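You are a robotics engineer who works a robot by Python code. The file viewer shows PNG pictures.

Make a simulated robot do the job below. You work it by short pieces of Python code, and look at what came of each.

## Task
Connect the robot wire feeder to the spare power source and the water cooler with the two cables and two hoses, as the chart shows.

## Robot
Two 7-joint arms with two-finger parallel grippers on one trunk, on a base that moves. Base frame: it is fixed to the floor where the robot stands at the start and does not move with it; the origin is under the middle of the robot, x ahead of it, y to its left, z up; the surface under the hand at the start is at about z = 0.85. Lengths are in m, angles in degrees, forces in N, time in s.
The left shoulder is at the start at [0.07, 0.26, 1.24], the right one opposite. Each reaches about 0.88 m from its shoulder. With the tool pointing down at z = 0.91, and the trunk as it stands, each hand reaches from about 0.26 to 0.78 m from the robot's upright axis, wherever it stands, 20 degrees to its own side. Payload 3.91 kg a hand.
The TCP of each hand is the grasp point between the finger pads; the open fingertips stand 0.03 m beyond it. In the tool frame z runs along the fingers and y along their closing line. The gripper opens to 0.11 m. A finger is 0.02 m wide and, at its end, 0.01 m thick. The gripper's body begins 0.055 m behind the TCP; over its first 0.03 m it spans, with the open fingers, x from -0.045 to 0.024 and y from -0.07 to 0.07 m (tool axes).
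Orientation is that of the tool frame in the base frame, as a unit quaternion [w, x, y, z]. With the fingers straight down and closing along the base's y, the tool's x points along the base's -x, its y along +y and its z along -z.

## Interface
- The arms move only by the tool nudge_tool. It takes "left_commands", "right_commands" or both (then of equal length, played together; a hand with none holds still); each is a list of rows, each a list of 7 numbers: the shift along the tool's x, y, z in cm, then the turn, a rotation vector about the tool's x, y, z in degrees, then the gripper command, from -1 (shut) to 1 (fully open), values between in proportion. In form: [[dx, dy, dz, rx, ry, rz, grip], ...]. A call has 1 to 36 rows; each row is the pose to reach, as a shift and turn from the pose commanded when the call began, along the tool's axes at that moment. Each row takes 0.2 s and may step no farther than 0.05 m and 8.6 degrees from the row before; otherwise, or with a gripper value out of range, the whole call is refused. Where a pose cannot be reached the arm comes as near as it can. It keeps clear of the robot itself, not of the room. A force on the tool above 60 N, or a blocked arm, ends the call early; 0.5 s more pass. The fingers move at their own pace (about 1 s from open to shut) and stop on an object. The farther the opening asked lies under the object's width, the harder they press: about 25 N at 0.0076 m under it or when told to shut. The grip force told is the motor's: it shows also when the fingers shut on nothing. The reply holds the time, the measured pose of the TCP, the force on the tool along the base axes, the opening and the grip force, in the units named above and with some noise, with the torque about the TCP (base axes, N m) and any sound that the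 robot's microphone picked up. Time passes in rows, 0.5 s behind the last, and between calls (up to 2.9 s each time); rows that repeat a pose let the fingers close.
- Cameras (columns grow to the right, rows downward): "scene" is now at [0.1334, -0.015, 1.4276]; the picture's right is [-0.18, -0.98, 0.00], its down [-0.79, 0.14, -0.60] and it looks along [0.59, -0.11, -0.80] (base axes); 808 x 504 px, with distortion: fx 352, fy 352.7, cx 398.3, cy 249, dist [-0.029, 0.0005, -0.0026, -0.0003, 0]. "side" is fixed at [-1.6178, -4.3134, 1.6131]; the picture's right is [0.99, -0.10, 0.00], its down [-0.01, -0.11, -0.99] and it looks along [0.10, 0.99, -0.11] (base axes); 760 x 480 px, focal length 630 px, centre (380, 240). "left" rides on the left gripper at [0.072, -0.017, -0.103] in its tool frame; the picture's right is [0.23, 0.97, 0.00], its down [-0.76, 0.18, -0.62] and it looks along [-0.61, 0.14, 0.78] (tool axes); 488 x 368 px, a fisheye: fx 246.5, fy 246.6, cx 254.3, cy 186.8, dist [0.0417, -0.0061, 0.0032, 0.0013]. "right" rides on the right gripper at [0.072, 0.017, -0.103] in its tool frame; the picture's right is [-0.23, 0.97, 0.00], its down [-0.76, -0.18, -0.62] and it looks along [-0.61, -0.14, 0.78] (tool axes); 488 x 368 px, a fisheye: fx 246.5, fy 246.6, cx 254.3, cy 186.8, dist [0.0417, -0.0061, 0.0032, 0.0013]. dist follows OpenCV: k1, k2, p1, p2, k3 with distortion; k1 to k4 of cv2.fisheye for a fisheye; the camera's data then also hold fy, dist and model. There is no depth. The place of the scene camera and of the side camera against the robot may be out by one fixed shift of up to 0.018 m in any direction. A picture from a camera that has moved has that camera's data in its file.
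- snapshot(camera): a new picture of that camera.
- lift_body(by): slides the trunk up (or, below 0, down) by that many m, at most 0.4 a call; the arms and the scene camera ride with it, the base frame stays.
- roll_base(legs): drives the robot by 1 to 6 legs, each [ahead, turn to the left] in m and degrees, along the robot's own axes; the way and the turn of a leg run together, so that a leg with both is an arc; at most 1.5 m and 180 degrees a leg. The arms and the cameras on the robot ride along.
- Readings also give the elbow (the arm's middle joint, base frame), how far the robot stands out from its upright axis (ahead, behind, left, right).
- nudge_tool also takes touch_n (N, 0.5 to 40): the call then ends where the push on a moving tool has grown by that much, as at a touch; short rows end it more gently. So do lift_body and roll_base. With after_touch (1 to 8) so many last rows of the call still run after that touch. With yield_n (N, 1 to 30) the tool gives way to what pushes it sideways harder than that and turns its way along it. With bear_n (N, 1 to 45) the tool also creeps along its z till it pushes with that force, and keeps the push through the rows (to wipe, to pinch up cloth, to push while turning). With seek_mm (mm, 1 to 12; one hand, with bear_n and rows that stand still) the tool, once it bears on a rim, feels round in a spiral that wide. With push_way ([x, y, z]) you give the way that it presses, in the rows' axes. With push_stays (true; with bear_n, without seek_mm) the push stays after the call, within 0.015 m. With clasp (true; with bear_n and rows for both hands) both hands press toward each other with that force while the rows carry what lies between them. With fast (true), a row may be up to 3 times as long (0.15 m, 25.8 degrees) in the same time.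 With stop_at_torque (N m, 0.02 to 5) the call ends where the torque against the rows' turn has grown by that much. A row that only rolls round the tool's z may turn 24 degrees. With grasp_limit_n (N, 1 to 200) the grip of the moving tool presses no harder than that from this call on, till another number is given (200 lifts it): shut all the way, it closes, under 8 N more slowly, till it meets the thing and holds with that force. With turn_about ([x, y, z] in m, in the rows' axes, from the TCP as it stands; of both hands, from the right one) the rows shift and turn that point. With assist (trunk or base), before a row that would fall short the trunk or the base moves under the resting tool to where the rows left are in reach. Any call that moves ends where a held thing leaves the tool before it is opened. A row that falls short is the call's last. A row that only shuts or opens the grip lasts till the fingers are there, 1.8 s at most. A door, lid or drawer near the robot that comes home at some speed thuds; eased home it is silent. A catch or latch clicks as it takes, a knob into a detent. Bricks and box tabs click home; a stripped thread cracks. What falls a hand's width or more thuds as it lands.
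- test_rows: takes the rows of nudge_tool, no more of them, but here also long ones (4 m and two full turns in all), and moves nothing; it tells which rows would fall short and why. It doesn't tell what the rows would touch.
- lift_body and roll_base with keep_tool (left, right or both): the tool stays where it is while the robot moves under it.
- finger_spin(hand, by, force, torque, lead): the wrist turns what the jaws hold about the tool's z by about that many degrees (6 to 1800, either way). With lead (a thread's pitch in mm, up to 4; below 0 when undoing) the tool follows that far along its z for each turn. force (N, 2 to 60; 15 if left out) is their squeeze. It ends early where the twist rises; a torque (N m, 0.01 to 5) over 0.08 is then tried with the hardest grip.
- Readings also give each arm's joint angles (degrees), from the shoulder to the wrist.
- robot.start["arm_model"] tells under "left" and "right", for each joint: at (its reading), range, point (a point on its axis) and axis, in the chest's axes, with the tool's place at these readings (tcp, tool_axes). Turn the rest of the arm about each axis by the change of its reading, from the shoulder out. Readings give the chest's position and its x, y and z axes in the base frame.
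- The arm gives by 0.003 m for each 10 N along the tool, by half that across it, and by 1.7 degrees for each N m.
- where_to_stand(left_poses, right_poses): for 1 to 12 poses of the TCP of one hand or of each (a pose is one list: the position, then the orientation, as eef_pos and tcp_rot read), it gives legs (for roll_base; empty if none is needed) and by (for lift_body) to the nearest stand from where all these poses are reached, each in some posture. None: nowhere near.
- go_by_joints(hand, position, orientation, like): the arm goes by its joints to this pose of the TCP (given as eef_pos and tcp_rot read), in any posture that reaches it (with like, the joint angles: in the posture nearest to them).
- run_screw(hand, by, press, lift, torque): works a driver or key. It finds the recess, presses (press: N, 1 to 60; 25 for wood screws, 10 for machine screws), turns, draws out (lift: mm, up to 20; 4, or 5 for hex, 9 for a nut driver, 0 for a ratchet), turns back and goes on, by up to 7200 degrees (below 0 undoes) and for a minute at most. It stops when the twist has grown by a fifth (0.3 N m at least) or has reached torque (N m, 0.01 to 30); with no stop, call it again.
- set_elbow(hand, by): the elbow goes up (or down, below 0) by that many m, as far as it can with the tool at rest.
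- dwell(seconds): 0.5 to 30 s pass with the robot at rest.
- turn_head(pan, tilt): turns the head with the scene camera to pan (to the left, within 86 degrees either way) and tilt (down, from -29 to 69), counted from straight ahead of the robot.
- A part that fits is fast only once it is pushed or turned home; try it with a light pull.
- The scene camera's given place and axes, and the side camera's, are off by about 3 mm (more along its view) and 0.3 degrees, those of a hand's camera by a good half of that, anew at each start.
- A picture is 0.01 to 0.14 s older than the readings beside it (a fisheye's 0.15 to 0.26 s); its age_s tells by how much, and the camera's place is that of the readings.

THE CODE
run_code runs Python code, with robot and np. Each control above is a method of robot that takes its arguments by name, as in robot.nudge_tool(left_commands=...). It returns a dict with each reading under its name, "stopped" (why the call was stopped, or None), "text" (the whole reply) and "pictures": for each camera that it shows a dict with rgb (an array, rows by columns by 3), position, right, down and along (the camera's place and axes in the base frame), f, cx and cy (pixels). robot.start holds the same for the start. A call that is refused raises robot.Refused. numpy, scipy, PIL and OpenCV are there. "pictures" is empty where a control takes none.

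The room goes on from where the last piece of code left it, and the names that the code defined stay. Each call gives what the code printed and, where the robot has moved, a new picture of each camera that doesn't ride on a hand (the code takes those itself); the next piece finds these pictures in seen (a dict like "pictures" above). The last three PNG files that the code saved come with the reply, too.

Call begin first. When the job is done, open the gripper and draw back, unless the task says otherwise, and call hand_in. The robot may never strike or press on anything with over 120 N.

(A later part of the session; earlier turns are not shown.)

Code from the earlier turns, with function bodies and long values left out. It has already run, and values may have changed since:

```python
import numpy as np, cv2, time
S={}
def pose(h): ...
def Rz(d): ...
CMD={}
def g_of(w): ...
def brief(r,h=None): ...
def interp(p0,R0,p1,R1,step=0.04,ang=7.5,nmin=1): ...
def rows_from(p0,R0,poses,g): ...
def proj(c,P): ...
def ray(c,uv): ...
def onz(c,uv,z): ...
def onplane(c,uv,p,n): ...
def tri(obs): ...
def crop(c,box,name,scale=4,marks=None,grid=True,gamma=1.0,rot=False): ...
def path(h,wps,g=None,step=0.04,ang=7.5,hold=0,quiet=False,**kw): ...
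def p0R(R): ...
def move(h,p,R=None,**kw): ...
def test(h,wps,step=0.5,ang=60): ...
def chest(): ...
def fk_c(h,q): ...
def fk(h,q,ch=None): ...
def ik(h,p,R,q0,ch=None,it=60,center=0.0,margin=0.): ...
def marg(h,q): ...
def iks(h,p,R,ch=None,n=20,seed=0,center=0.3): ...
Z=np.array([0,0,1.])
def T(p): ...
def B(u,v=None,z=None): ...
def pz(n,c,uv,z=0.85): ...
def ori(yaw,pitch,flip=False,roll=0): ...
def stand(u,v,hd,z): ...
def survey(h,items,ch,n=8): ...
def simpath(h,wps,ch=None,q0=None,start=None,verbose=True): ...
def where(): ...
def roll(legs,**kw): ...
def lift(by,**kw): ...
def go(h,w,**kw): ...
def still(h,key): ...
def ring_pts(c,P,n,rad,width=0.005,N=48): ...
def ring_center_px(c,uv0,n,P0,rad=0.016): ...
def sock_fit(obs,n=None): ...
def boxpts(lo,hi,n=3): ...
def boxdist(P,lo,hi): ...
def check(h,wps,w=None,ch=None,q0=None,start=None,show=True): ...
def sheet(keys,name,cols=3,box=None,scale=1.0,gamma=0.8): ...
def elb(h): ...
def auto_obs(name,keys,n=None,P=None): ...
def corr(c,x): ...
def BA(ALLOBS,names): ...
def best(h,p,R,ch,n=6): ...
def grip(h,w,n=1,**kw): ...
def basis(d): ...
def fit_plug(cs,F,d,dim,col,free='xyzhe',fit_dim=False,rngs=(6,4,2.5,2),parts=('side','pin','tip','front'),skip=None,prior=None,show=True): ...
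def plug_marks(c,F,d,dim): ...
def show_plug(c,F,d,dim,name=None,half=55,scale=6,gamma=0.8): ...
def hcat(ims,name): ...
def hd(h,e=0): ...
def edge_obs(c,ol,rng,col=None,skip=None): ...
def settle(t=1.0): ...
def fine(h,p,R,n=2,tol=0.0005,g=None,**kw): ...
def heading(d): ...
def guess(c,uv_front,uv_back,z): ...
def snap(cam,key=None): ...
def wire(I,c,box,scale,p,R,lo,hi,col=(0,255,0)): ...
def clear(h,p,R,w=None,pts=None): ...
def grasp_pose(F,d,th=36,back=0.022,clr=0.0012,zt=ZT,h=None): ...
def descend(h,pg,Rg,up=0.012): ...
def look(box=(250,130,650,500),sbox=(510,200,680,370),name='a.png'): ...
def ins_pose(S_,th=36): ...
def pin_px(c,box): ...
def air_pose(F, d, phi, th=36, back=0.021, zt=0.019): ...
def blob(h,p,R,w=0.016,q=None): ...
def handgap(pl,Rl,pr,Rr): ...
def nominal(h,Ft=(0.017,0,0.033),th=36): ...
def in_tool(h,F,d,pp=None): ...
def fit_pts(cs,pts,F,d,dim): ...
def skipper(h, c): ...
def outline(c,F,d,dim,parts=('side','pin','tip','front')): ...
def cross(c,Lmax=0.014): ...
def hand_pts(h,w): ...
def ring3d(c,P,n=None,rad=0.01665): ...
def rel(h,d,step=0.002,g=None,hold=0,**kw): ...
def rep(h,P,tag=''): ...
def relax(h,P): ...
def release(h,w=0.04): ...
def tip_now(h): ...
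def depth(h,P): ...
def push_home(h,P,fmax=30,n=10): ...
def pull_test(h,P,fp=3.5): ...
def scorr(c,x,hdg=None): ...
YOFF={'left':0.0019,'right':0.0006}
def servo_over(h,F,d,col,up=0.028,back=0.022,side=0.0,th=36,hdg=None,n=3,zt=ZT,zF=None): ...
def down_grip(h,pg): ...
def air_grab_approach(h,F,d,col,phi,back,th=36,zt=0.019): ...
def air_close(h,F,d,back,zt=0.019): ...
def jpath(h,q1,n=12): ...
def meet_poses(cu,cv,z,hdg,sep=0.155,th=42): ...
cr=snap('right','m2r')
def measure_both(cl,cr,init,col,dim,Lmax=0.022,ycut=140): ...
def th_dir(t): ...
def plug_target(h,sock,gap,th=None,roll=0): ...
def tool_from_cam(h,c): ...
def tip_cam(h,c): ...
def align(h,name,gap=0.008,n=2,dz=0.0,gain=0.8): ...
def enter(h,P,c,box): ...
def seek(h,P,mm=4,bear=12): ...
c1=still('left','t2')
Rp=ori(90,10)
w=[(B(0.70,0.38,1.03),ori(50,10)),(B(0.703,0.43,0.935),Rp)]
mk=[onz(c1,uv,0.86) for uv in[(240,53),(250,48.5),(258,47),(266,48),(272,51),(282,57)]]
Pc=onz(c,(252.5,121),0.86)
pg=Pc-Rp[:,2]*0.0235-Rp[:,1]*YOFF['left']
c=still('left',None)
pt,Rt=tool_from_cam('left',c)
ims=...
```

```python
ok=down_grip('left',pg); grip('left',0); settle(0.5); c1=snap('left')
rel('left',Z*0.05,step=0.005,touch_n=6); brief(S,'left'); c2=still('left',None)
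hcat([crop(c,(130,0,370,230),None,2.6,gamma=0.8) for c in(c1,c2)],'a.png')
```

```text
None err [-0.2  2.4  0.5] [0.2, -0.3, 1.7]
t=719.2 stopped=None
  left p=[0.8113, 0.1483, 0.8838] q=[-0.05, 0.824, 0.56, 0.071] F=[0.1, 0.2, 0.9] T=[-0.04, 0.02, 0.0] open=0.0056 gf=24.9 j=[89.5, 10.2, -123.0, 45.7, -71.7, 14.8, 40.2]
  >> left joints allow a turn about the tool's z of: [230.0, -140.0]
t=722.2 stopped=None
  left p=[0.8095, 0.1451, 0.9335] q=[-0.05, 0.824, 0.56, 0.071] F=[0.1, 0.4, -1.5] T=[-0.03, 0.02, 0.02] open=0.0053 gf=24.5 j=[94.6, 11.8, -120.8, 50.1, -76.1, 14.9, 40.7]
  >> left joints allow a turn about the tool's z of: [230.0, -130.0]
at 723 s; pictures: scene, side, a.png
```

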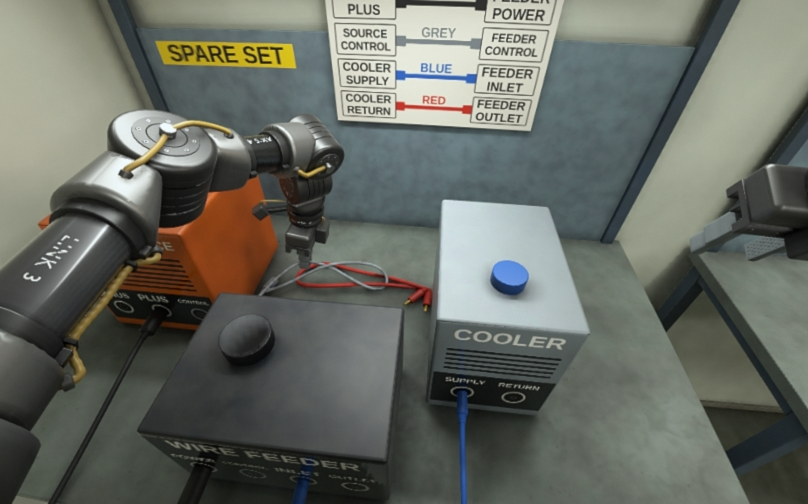

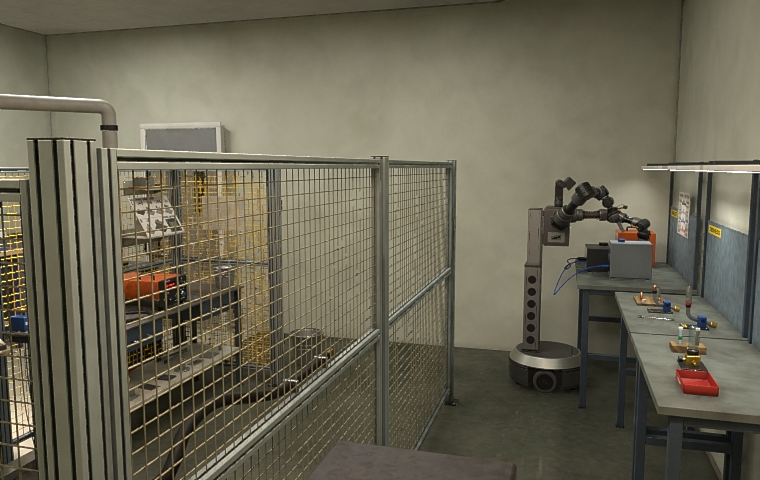

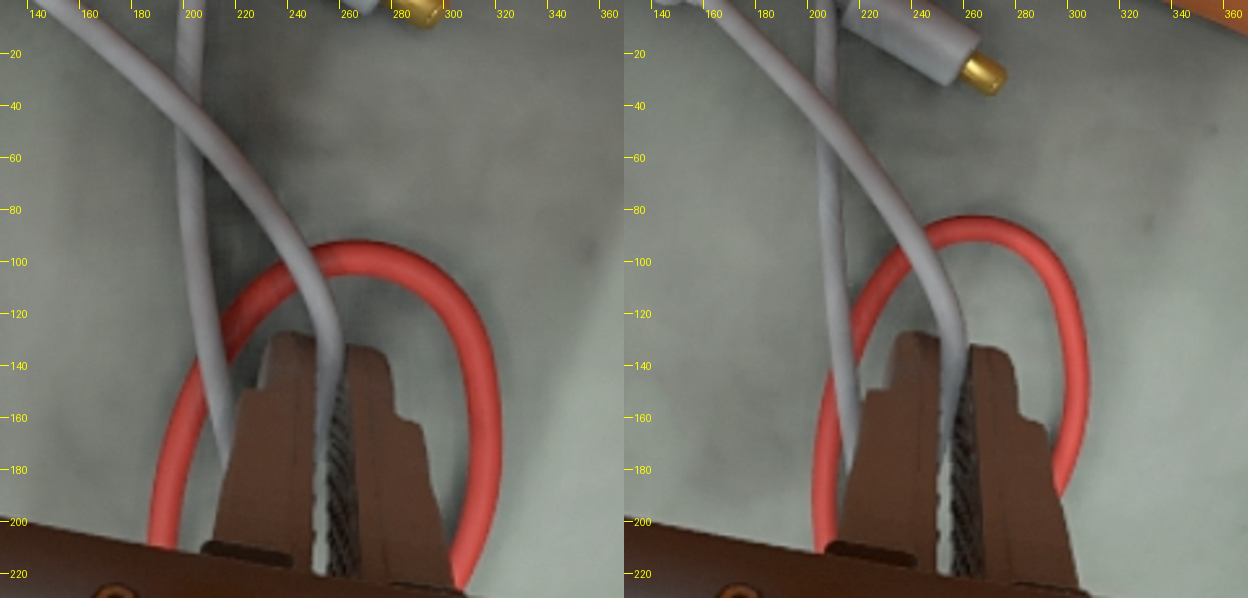

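```python
CMD['left']=None
w=[(B(0.70,0.40,1.08),ori(70,12)),(B(0.68,0.36,1.22),ori(10,35))]
check('left',w,w=0.006); simpath('left',w); go('left',w,step=0.02,touch_n=6); elb('left'); settle(1)
cs=snap('scene'); crop(cs,(220,100,480,330),'a.png',4,gamma=0.8)
```

```text
clearance [(0.045, 'cam/source'), (0.081, 'finger/table'), (0.091, 'fore/source'), (0.103, 'body/source')] q [ 131.   20. -118.   95.  -70.    2.   -6.]
   [0.7  0.4  1.08] [ 113.    9. -128.   62.  -77.   26.   29.] minmarg 7 err [0.    0.006] elbow [0.47 0.46 1.37]
   [0.68 0.36 1.22] [ 130.   20. -117.   95.  -71.    2.   -6.] minmarg 8 err [0.    0.005] elbow [0.4  0.53 1.47]
t=735.0 stopped=None
  left p=[0.7645, 0.0868, 1.2192] q=[0.031, 0.948, -0.096, 0.302] F=[0.1, 0.6, -1.3] T=[-0.02, 0.06, -0.01] open=0.0052 gf=25.2 j=[133.9, 17.9, -124.6, 96.8, -64.1, 3.6, -3.2]
  >> left joints allow a turn about the tool's z of: [170.0, -180.0]
left j [133.9, 17.9, -124.6, 96.8, -64.1, 3.6, -3.2] elbow [0.391 0.522 1.49 ] left extent v 0.604
at 736 s; pictures: scene, side, a.png
```

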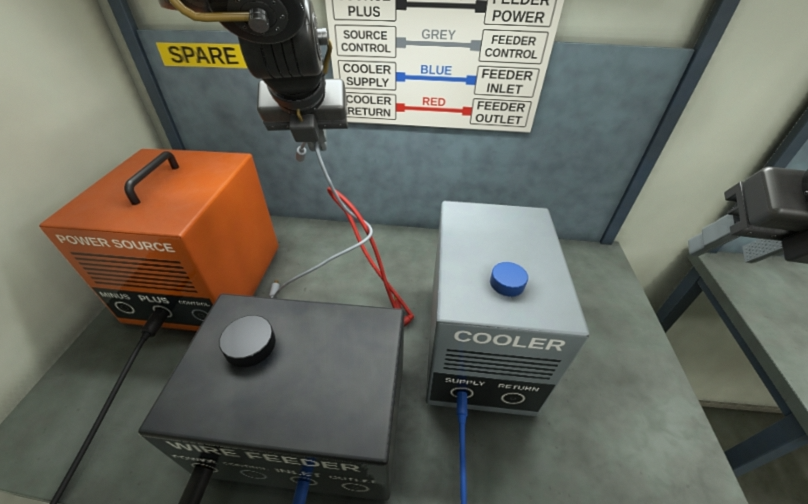

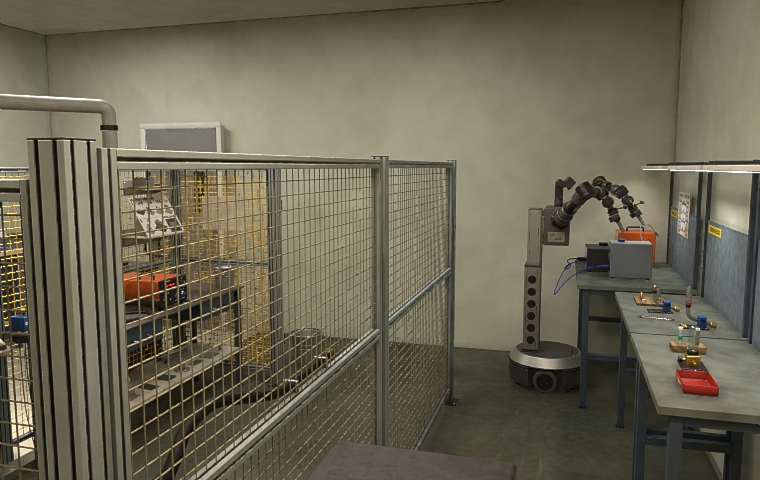

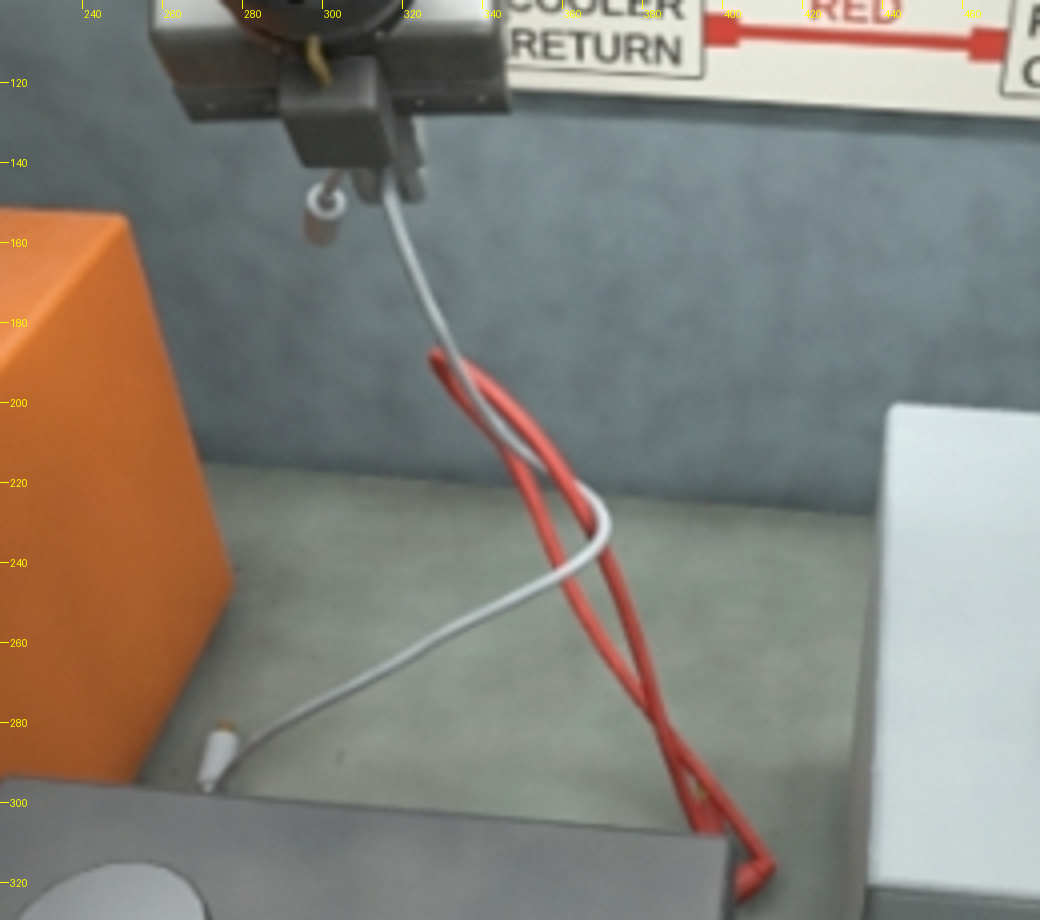

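```python
import inspect
where()
cs,sd=look()
```

```text
at 736 s; pictures: a.png
```

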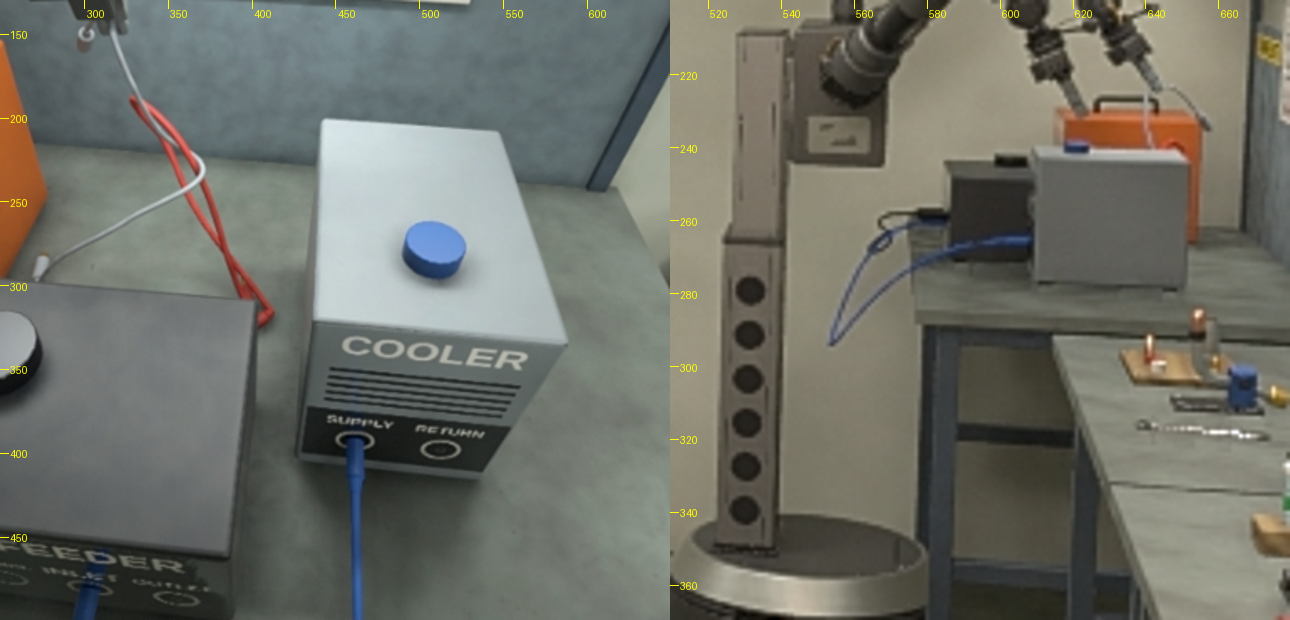

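```python
cl=snap('left')
hcat([crop(cs,(260,120,440,340),None,3.2,gamma=0.8),crop(cl,(0,0,488,368),None,1.9,gamma=0.8)],'a.png')
```

```text
at 736 s; pictures: a.png
```

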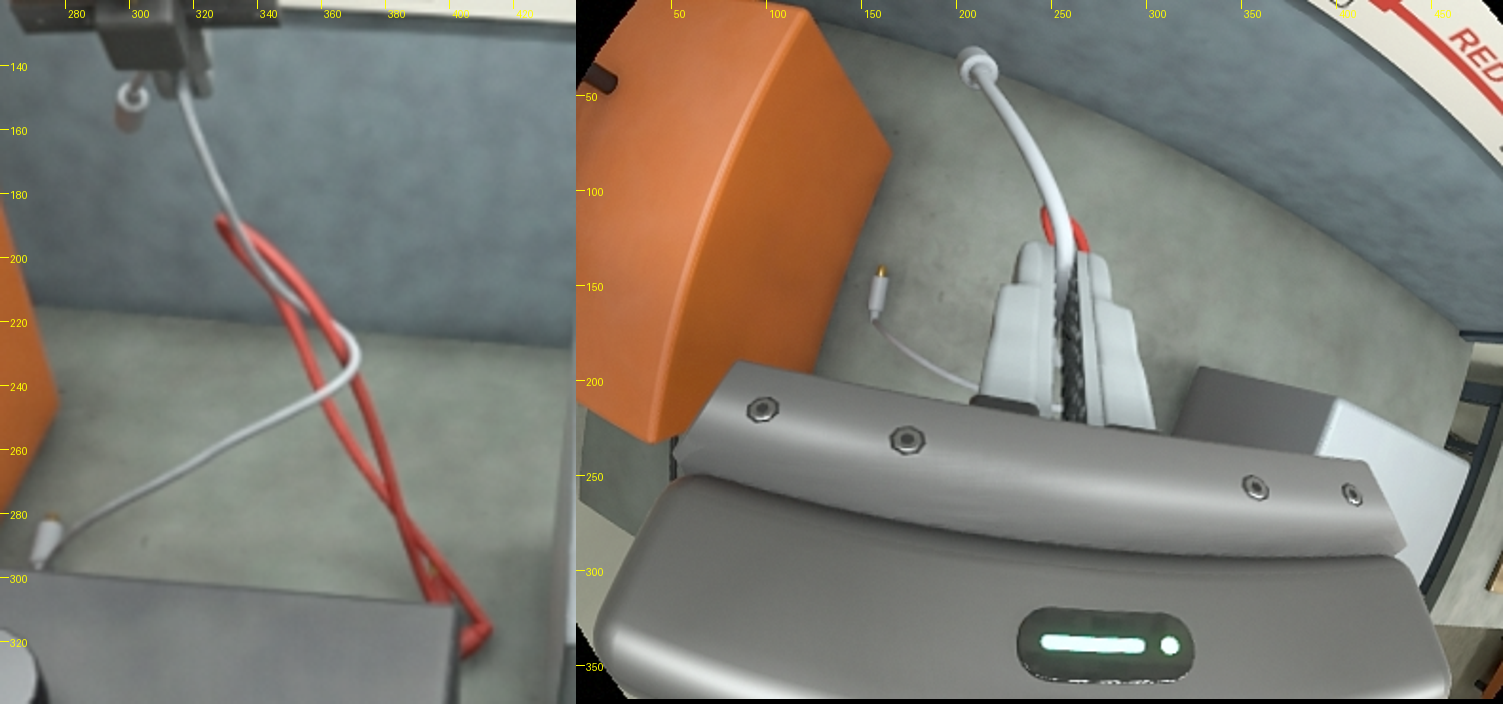

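```python
r=lift(0.17,touch_n=6)
settle(1.5)
cs,sd=look(box=(230,130,630,500),sbox=(510,150,680,320))
```

```text
t=747.3 stopped=None
  left p=[0.764, 0.0877, 1.3884] q=[0.03, 0.948, -0.095, 0.302] F=[1.2, 0.0, -0.5] T=[-0.01, 0.05, 0.02] open=0.0052 gf=24.5 j=[133.8, 17.9, -124.5, 96.7, -64.4, 3.7, -3.3]
  right p=[0.3945, -0.3303, 1.3848] q=[0.054, 0.945, -0.219, 0.236] F=[0.3, 0.0, 0.1] T=[0.0, -0.01, -0.01] open=0.0497 gf=0.0 j=[147.8, 49.1, -119.8, 131.9, -73.8, 9.8, -8.3]
chest z 1.4137
at 749 s; pictures: scene, side, a.png
```

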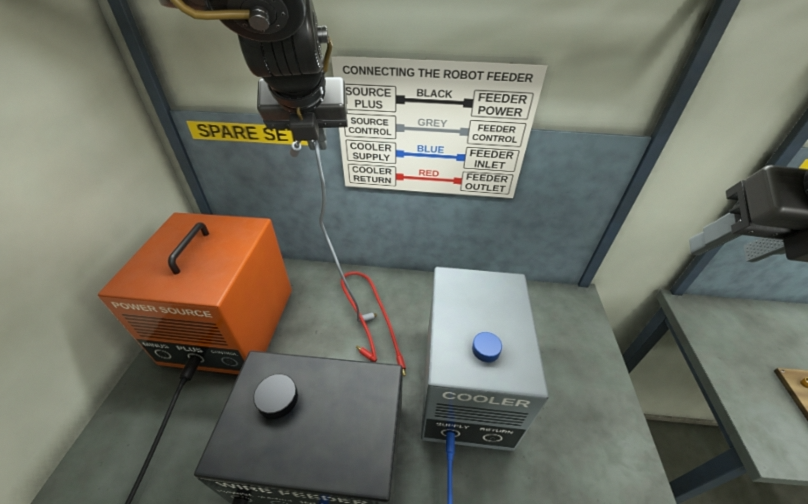

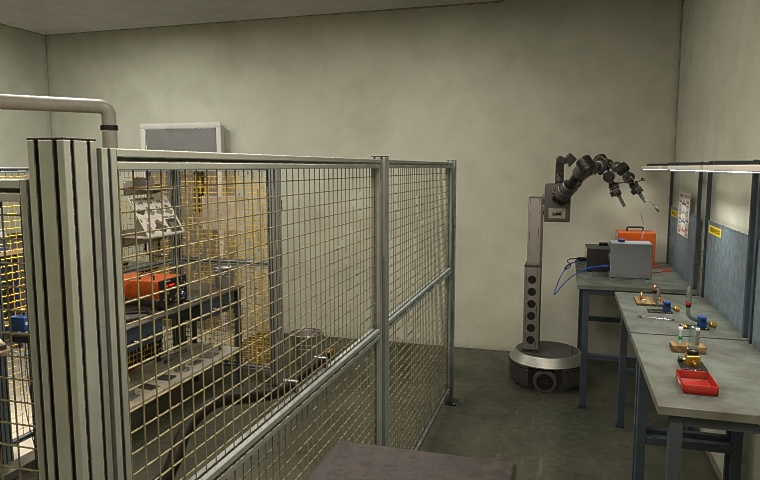

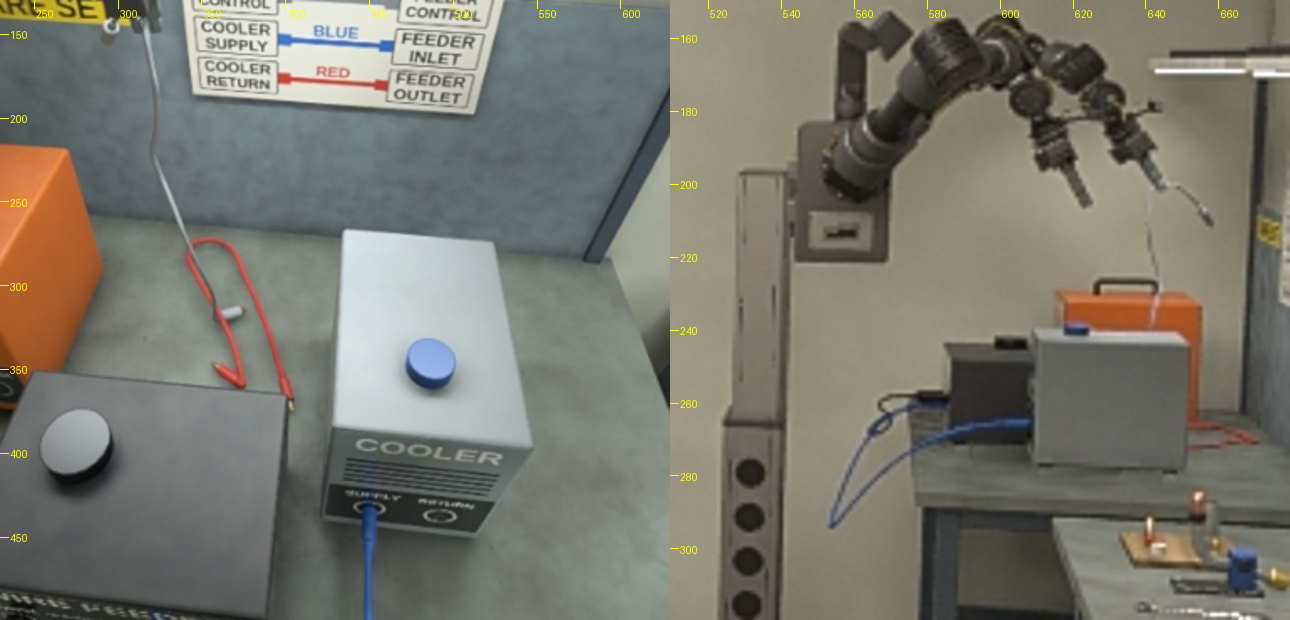

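```python
cl=snap('left')
hcat([crop(cs,(310,240,430,390),None,4.6,gamma=0.8),crop(cl,(0,0,488,368),None,1.9,gamma=0.8)],'a.png')
print(T(onz(cs,(369,317),0.86)))
```

```text
[0.7328 0.3108 0.86  ]
at 749 s; pictures: a.png
```

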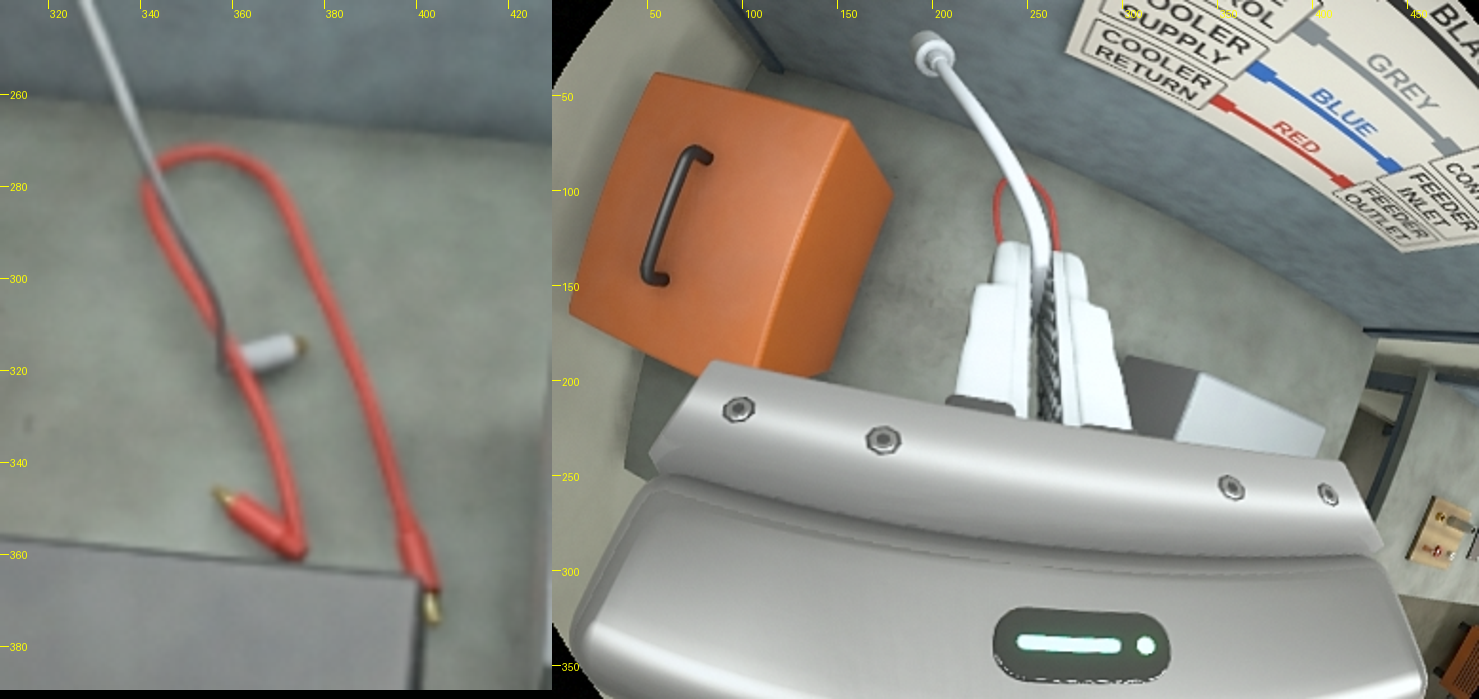

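```python
CMD['left']=None
w=[(B(0.66,0.44,1.42),ori(10,38)),(B(0.62,0.44,1.50),ori(10,45))]
simpath('left',w); check('left',w)
go('left',w,step=0.008,touch_n=6)
settle(1.5); elb('left')
cs,sd=look(box=(230,130,630,500),sbox=(510,130,700,320))
```

```text
[0.66 0.44 1.42] [ 135.   32. -117.  103.  -73.   -1.  -11.] minmarg 11 err [0.    0.003] elbow [0.36 0.6  1.64]
   [0.62 0.44 1.5 ] [ 146.   32. -116.  109.  -76.    1.   -7.] minmarg 8 err [0.    0.003] elbow [0.31 0.61 1.68]
clearance [(0.048, 'cam/lamp'), (0.102, 'fore/lamp'), (0.104, 'wrist/lamp'), (0.107, 'body/lamp')] q [ 146.   33. -116.  109.  -76.    1.   -7.]
t=756.4 stopped=None
  left p=[0.7366, 0.1815, 1.4999] q=[0.039, 0.919, -0.093, 0.38] F=[-0.5, 0.0, -0.2] T=[-0.01, 0.01, 0.01] open=0.0052 gf=25.2 j=[149.8, 30.6, -122.7, 109.4, -70.5, 2.8, -6.1]
  >> left joints allow a turn about the tool's z of: [170.0, -180.0]
left j [149.8, 30.6, -122.7, 109.4, -70.5, 2.8, -6.1] elbow [0.304 0.6   1.7  ] left extent v 0.684
at 758 s; pictures: scene, side, a.png
```

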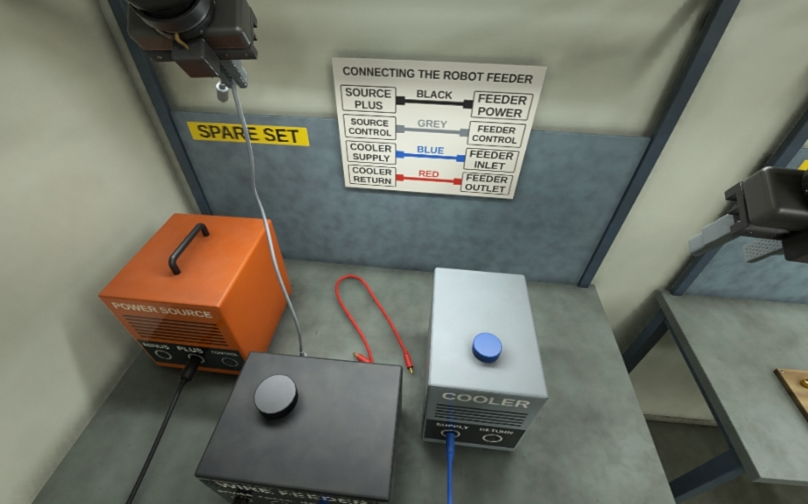

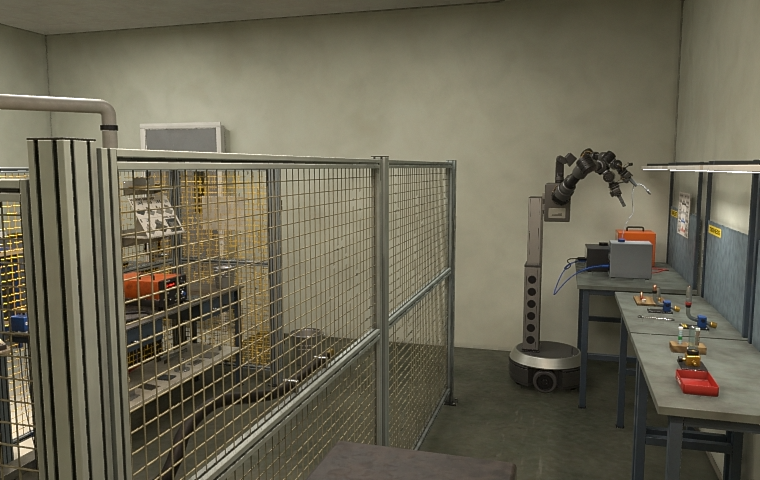

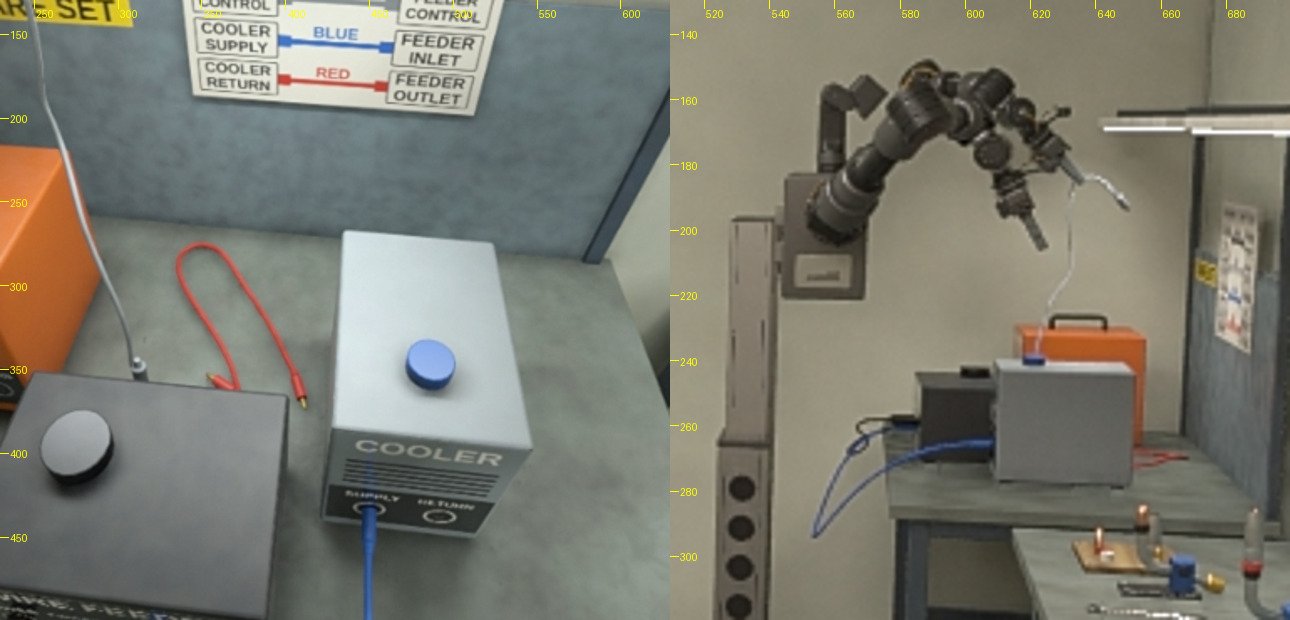

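```python
w=[(B(0.575,0.42,1.55),ori(0,62)),(B(0.575,0.40,1.68),ori(-5,80)),(B(0.575,0.38,1.78),ori(-10,88))]
simpath('left',w); check('left',w); test('left',w)
```

```text
[0.575 0.42  1.55 ] [ 151.   39. -109.  125.  -76.  -11.   -4.] minmarg 8 err [0.    0.004] elbow [0.28 0.64 1.69]
   [0.575 0.4   1.68 ] [153.  40. -98. 116. -75. -19. -16.] minmarg 8 err [0.    0.004] elbow [0.26 0.65 1.69]
   [0.575 0.38  1.78 ] [151.  38. -89. 102. -71. -19. -31.] minmarg 10 err [0.    0.004] elbow [0.27 0.64 1.7 ]
clearance [(0.113, 'finger/lamp'), (0.135, 'body/lamp'), (0.137, 'cam/lamp'), (0.163, 'wrist/lamp')] q [152.  38. -90. 102. -71. -19. -31.]
every row is in reach
at 761 s; pictures: scene, side
```

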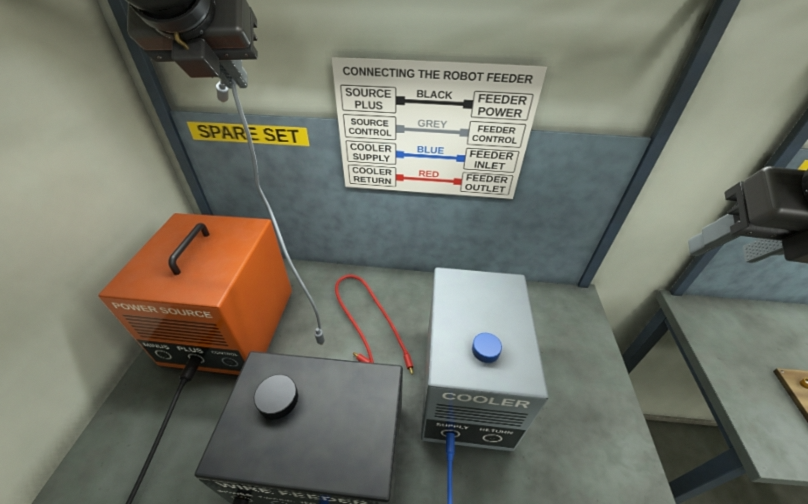

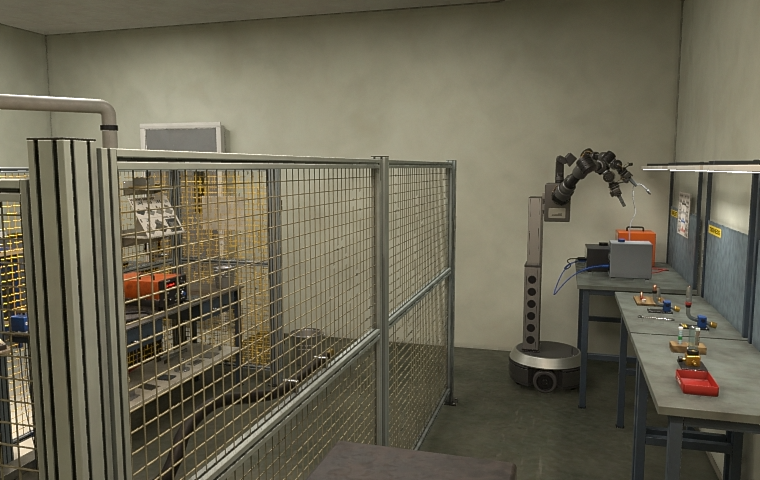

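```python
go('left',w,step=0.015,ang=4,touch_n=8)
settle(2); elb('left')
cs,sd=look(box=(150,0,650,500),sbox=(500,100,700,320))
```

```text
t=776.9 stopped=None
  left p=[0.6763, 0.1412, 1.7806] q=[0.188, 0.694, -0.196, 0.667] F=[-0.7, -0.3, -0.3] T=[0.03, 0.01, -0.01] open=0.0051 gf=24.8 j=[155.8, 37.0, -96.0, 102.0, -66.6, -17.0, -29.7]
  >> left joints allow a turn about the tool's z of: [140.0, -200.0]
left j [155.8, 37.0, -96.0, 102.1, -66.6, -17.0, -29.7] elbow [0.251 0.636 1.71 ] left extent v 0.709
at 779 s; pictures: scene, side, a.png
```

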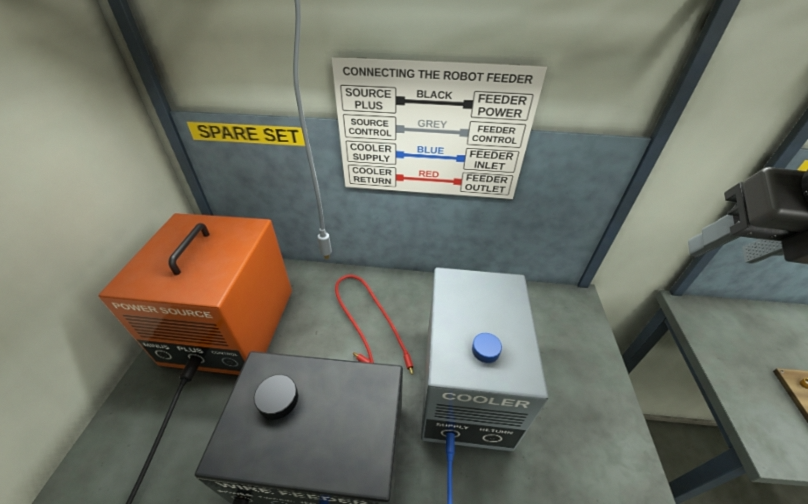

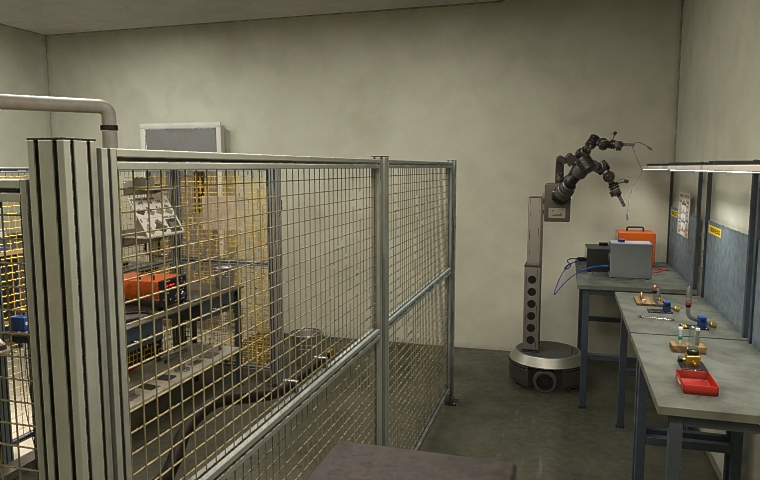

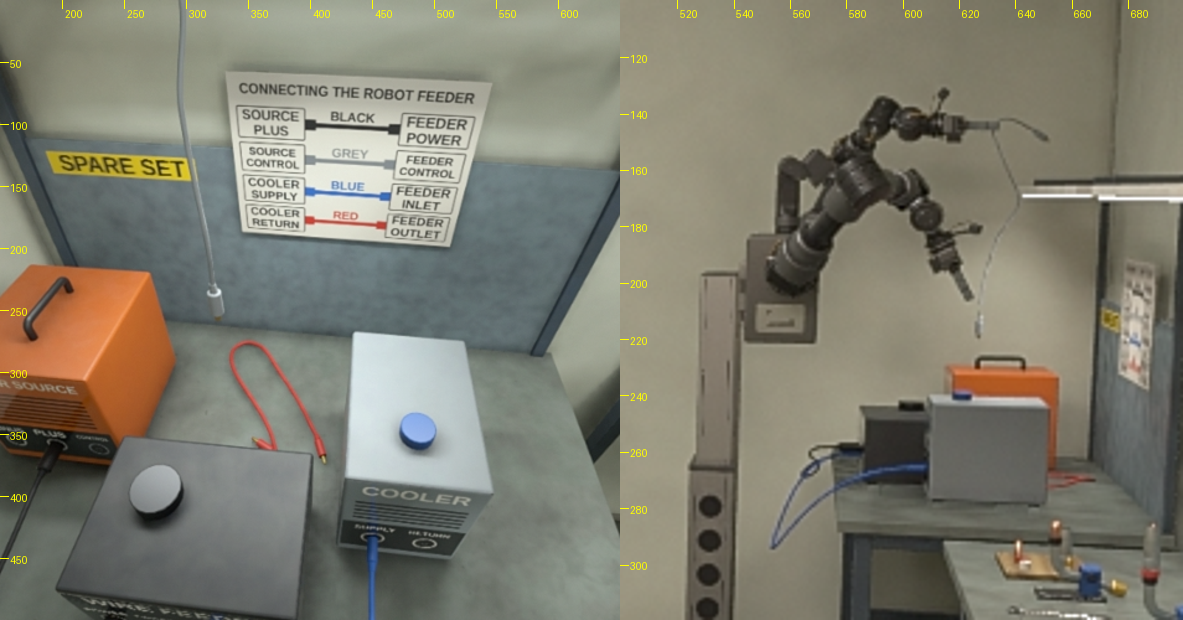

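```python
roll([[-0.33,0]],touch_n=15)
settle(3)
cs,sd=look(box=(150,0,650,500),sbox=(460,100,680,330))
elb('left'); elb('right'); print(T(pose('left')[0]),T(pose('right')[0]))
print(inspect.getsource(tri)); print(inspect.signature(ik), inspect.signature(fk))
print(robot.start['arm_model']['right'])
```

```text
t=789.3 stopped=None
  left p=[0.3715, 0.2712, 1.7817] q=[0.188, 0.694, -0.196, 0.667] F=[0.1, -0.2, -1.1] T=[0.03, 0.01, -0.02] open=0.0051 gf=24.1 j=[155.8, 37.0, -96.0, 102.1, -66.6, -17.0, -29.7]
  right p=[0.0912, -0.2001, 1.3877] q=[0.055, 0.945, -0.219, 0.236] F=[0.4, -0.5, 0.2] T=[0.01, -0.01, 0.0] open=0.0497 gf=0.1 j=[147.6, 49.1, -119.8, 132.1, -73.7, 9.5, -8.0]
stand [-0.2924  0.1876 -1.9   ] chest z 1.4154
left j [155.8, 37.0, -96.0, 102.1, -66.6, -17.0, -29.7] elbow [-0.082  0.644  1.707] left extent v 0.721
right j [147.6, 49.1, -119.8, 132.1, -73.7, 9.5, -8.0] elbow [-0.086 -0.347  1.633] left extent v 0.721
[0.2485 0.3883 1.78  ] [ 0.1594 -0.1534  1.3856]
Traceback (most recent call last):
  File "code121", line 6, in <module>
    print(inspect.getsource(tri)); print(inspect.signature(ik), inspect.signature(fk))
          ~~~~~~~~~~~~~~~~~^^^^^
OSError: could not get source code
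at 792 s; pictures: scene, side, a.png
```

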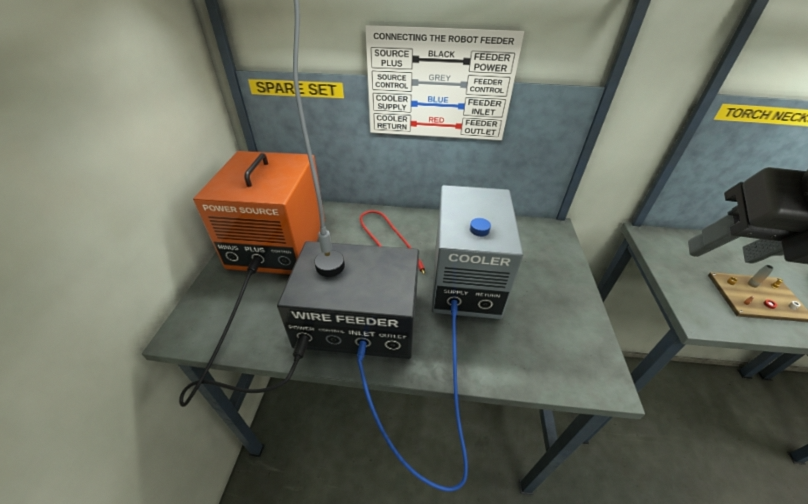

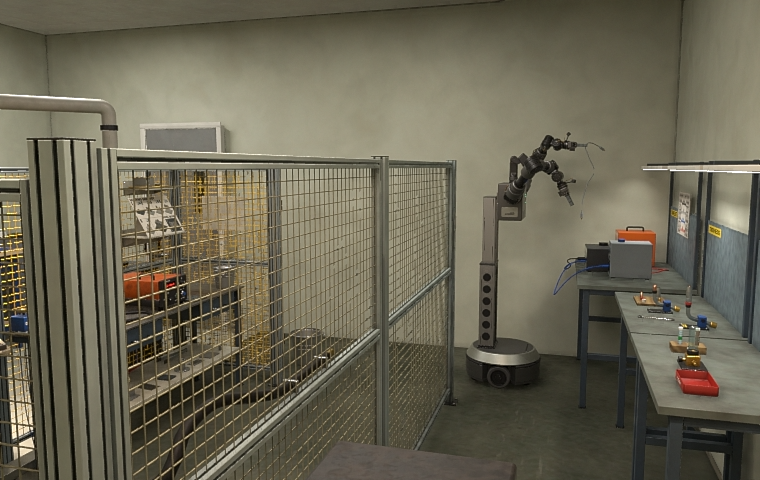

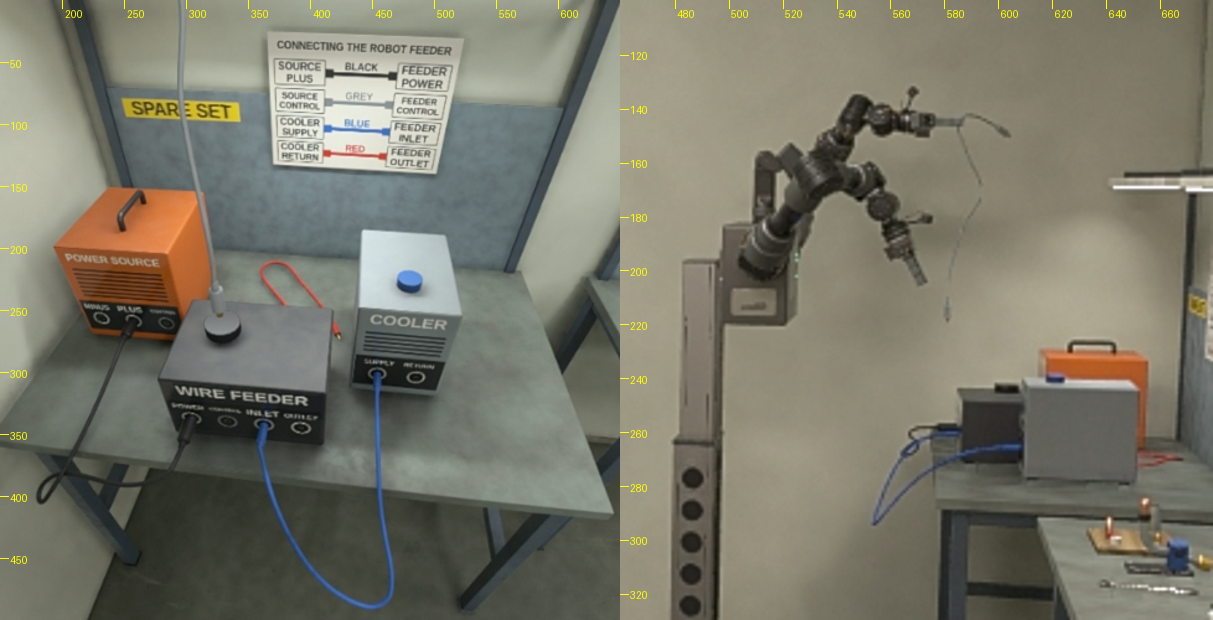

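```python
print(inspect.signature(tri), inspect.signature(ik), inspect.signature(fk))
for k,j in enumerate(robot.start['arm_model']['right']['joints'] if 'joints' in robot.start['arm_model']['right'] else []): print(k,j['range'])
try:
    X=tri([cs,sd],[(326,252),(581,217)]); print(X, T(X[0]) if isinstance(X,tuple) else T(X))
except Exception as e: print(e)
```

```text
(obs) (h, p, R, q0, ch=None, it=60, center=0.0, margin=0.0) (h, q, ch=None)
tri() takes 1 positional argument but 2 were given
at 792 s; pictures: none, as the robot has not moved
```

```python
X=tri([(cs,(326,252)),(sd,(581,217))]); print(X)
X=X[0] if isinstance(X,tuple) else X
print(T(X))
print(str(robot.start['arm_model']['right'])[:1500])
Fb=X.copy()
for phi in (30,42,55,65):
  for off in [(0,0,0),(0,-0.12,0),(0,-0.12,-0.08),(-0.05,-0.15,0)]:
    F=Fb+B(*off)
    pg,Rg=air_pose(F,-Z,phi)
    qs=iks('right',pg,Rg,n=8)
    qs=[q for q in qs if q[1]<110]
    print(phi,off,[(q.round(0).tolist(),round(marg('right',q))) for q in qs[:1]])
```

```text
(array([0.367, 0.229, 1.241]), [5.6, 1.3])
[0.2575 0.3476 1.241 ]
{'at': [135.42, 19.78, -76.48, 131.19, -77.15, 50.02, -146.99], 'range': [[-66.0, 170.0], [-23.0, 147.0], [-147.0, 147.0], [2.0, 144.0], [-84.0, 84.0], [-115.0, 115.0], [-172.0, 172.0]], 'point': [[0.0698, -0.1879, 0.0001], [0.0698, -0.2602, 0.0001], [0.1448, -0.2987, 0.0762], [0.3217, -0.3599, 0.2661], [0.2487, -0.1377, 0.257], [0.2986, -0.1053, 0.2073], [0.2986, -0.1052, 0.1523]], 'axis': [[0.0, -1.0, -0.0001], [0.7124, 0.0, -0.7018], [0.6604, -0.3385, 0.6703], [-0.7482, -0.2201, 0.6259], [0.5393, 0.3478, 0.7669], [-0.5432, 0.8396, 0.0012], [0.0002, 0.0016, -1.0]], 'slides': [False, False, False, False, False, False, False], 'tcp': [0.2986, -0.105, 0.0173], 'tool_axes': [[-1.0, 0.0018, -0.0002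], [0.0018, 1.0, 0.0016], [0.0002, 0.0016, -1.0]]}
30 (0, 0, 0) [([94.0, -9.0, -86.0, 96.0, -73.0, -47.0, 155.0], 11)]
30 (0, -0.12, 0) [([100.0, 9.0, -94.0, 116.0, -68.0, -44.0, 161.0], 11)]
30 (0, -0.12, -0.08) [([79.0, 11.0, -85.0, 113.0, -67.0, -57.0, 142.0], 17)]
30 (-0.05, -0.15, 0) []
42 (0, 0, 0) [([88.0, -2.0, -81.0, 99.0, -62.0, -43.0, 132.0], 21)]
42 (0, -0.12, 0) [([92.0, 17.0, -86.0, 116.0, -57.0, -39.0, 134.0], 27)]
42 (0, -0.12, -0.08) [([75.0, 18.0, -82.0, 113.0, -51.0, -47.0, 115.0], 31)]
42 (-0.05, -0.15, 0) [([100.0, 19.0, -95.0, 129.0, -57.0, -42.0, 148.0], 15)]
55 (0, 0, 0) [([87.0, 4.0, -81.0, 98.0, -51.0, -31.0, 113.0], 27)]
55 (0, -0.12, 0) [([88.0, 22.0, -83.0, 113.0, -49.0, -26.0, 113.0], 31)]
55 (0, -0.12, -0.08) [([75.0, 23.0, -82.0, 110.0, -42.0, -32.0, 99.0], 34)]
55 (-0.05, -0.15, 0) [([91.0, 27.0, -86.0, 126.0, -49.0, -30.0, 121.0], 18)]
65 (0, 0, 0) [([87.0, 6.0, -81.0, 96.0, -46.0, -20.0, 102.0], 29)]
65 (0, -0.12, 0) [([87.0, 24.0, -82.0, 109.0, -45.0, -15.0, 101.0], 35)]
65 (0, -0.12, -0.08) [([76.0, 24.0, -82.0, 106.0, -40.0, -19.0, 89.0], 38)]
65 (-0.05, -0.15, 0) [([88.0, 30.0, -83.0, 122.0, -45.0, -19.0, 107.0], 22)]
at 792 s; pictures: none, as the robot has not moved
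```

```python
phi=48
pg,Rg=air_pose(Fb+Z*0.012,-Z,phi)
w=[(B(0.13,0.02,1.33),ori(phi,54,True)@Rz(-90)),(pg-hd(phi)*0.11,Rg)]
CMD['right']=None
simpath('right',w); check('right',w)
print('gap',handgap(*pose('left'),*w[-1]))
go('right',w,step=0.03,ang=7,g=g_of(0.065))
settle(3); elb('right')
cr=snap('right'); cs=snap('scene'); sd=snap('side')
hcat([crop(cs,(220,130,520,400),None,2.3,gamma=0.8),crop(cr,(0,0,488,368),None,1.7,gamma=0.8,marks=proj(cr,[Fb]))],'a.png')
```

```text
[0.13 0.02 1.33] [ 143.   44. -147.  144.   -8.  -19.   31.] minmarg 0 err [0.012 1.376] elbow [-0.05 -0.33  1.63]
   [0.174 0.254 1.285] [103.  10. -94. 125. -56. -40. 149.] minmarg 0 err [0.011 1.138] elbow [ 0.13 -0.12  1.5 ]
clearance [(0.251, 'finger/feeder'), (0.294, 'finger/cooler'), (0.299, 'body/feeder'), (0.303, 'finger/knob')] q [ 108.    9. -101.  125.  -49.  -39.  150.]
gap 0.34128329733240254
NOT MOVED: right hand would fall short: row 2, 3 (row 2: joint 3, 4 at its end (1 is at the shoulder); short by 0.033 m and 12.0 degrees; another posture of the arm reaches the last pose; with assist the robot looks for a place from which the rows are in reach)
Traceback (most recent call last):
  File "code124", line 8, in <module>
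    go('right',w,step=0.03,ang=7,g=g_of(0.065))
    ~~^^^^^^^^^^^^^^^^^^^^^^^^^^^^^^^^^^^^^^^^^
  File "code13", line 10, in go
    print('NOT MOVED:',t); raise RuntimeError('unreachable')
                           ^^^^^^^^^^^^^^^^^^^^^^^^^^^^^^^^^
RuntimeError: unreachable
at 792 s; pictures: scene, side
```

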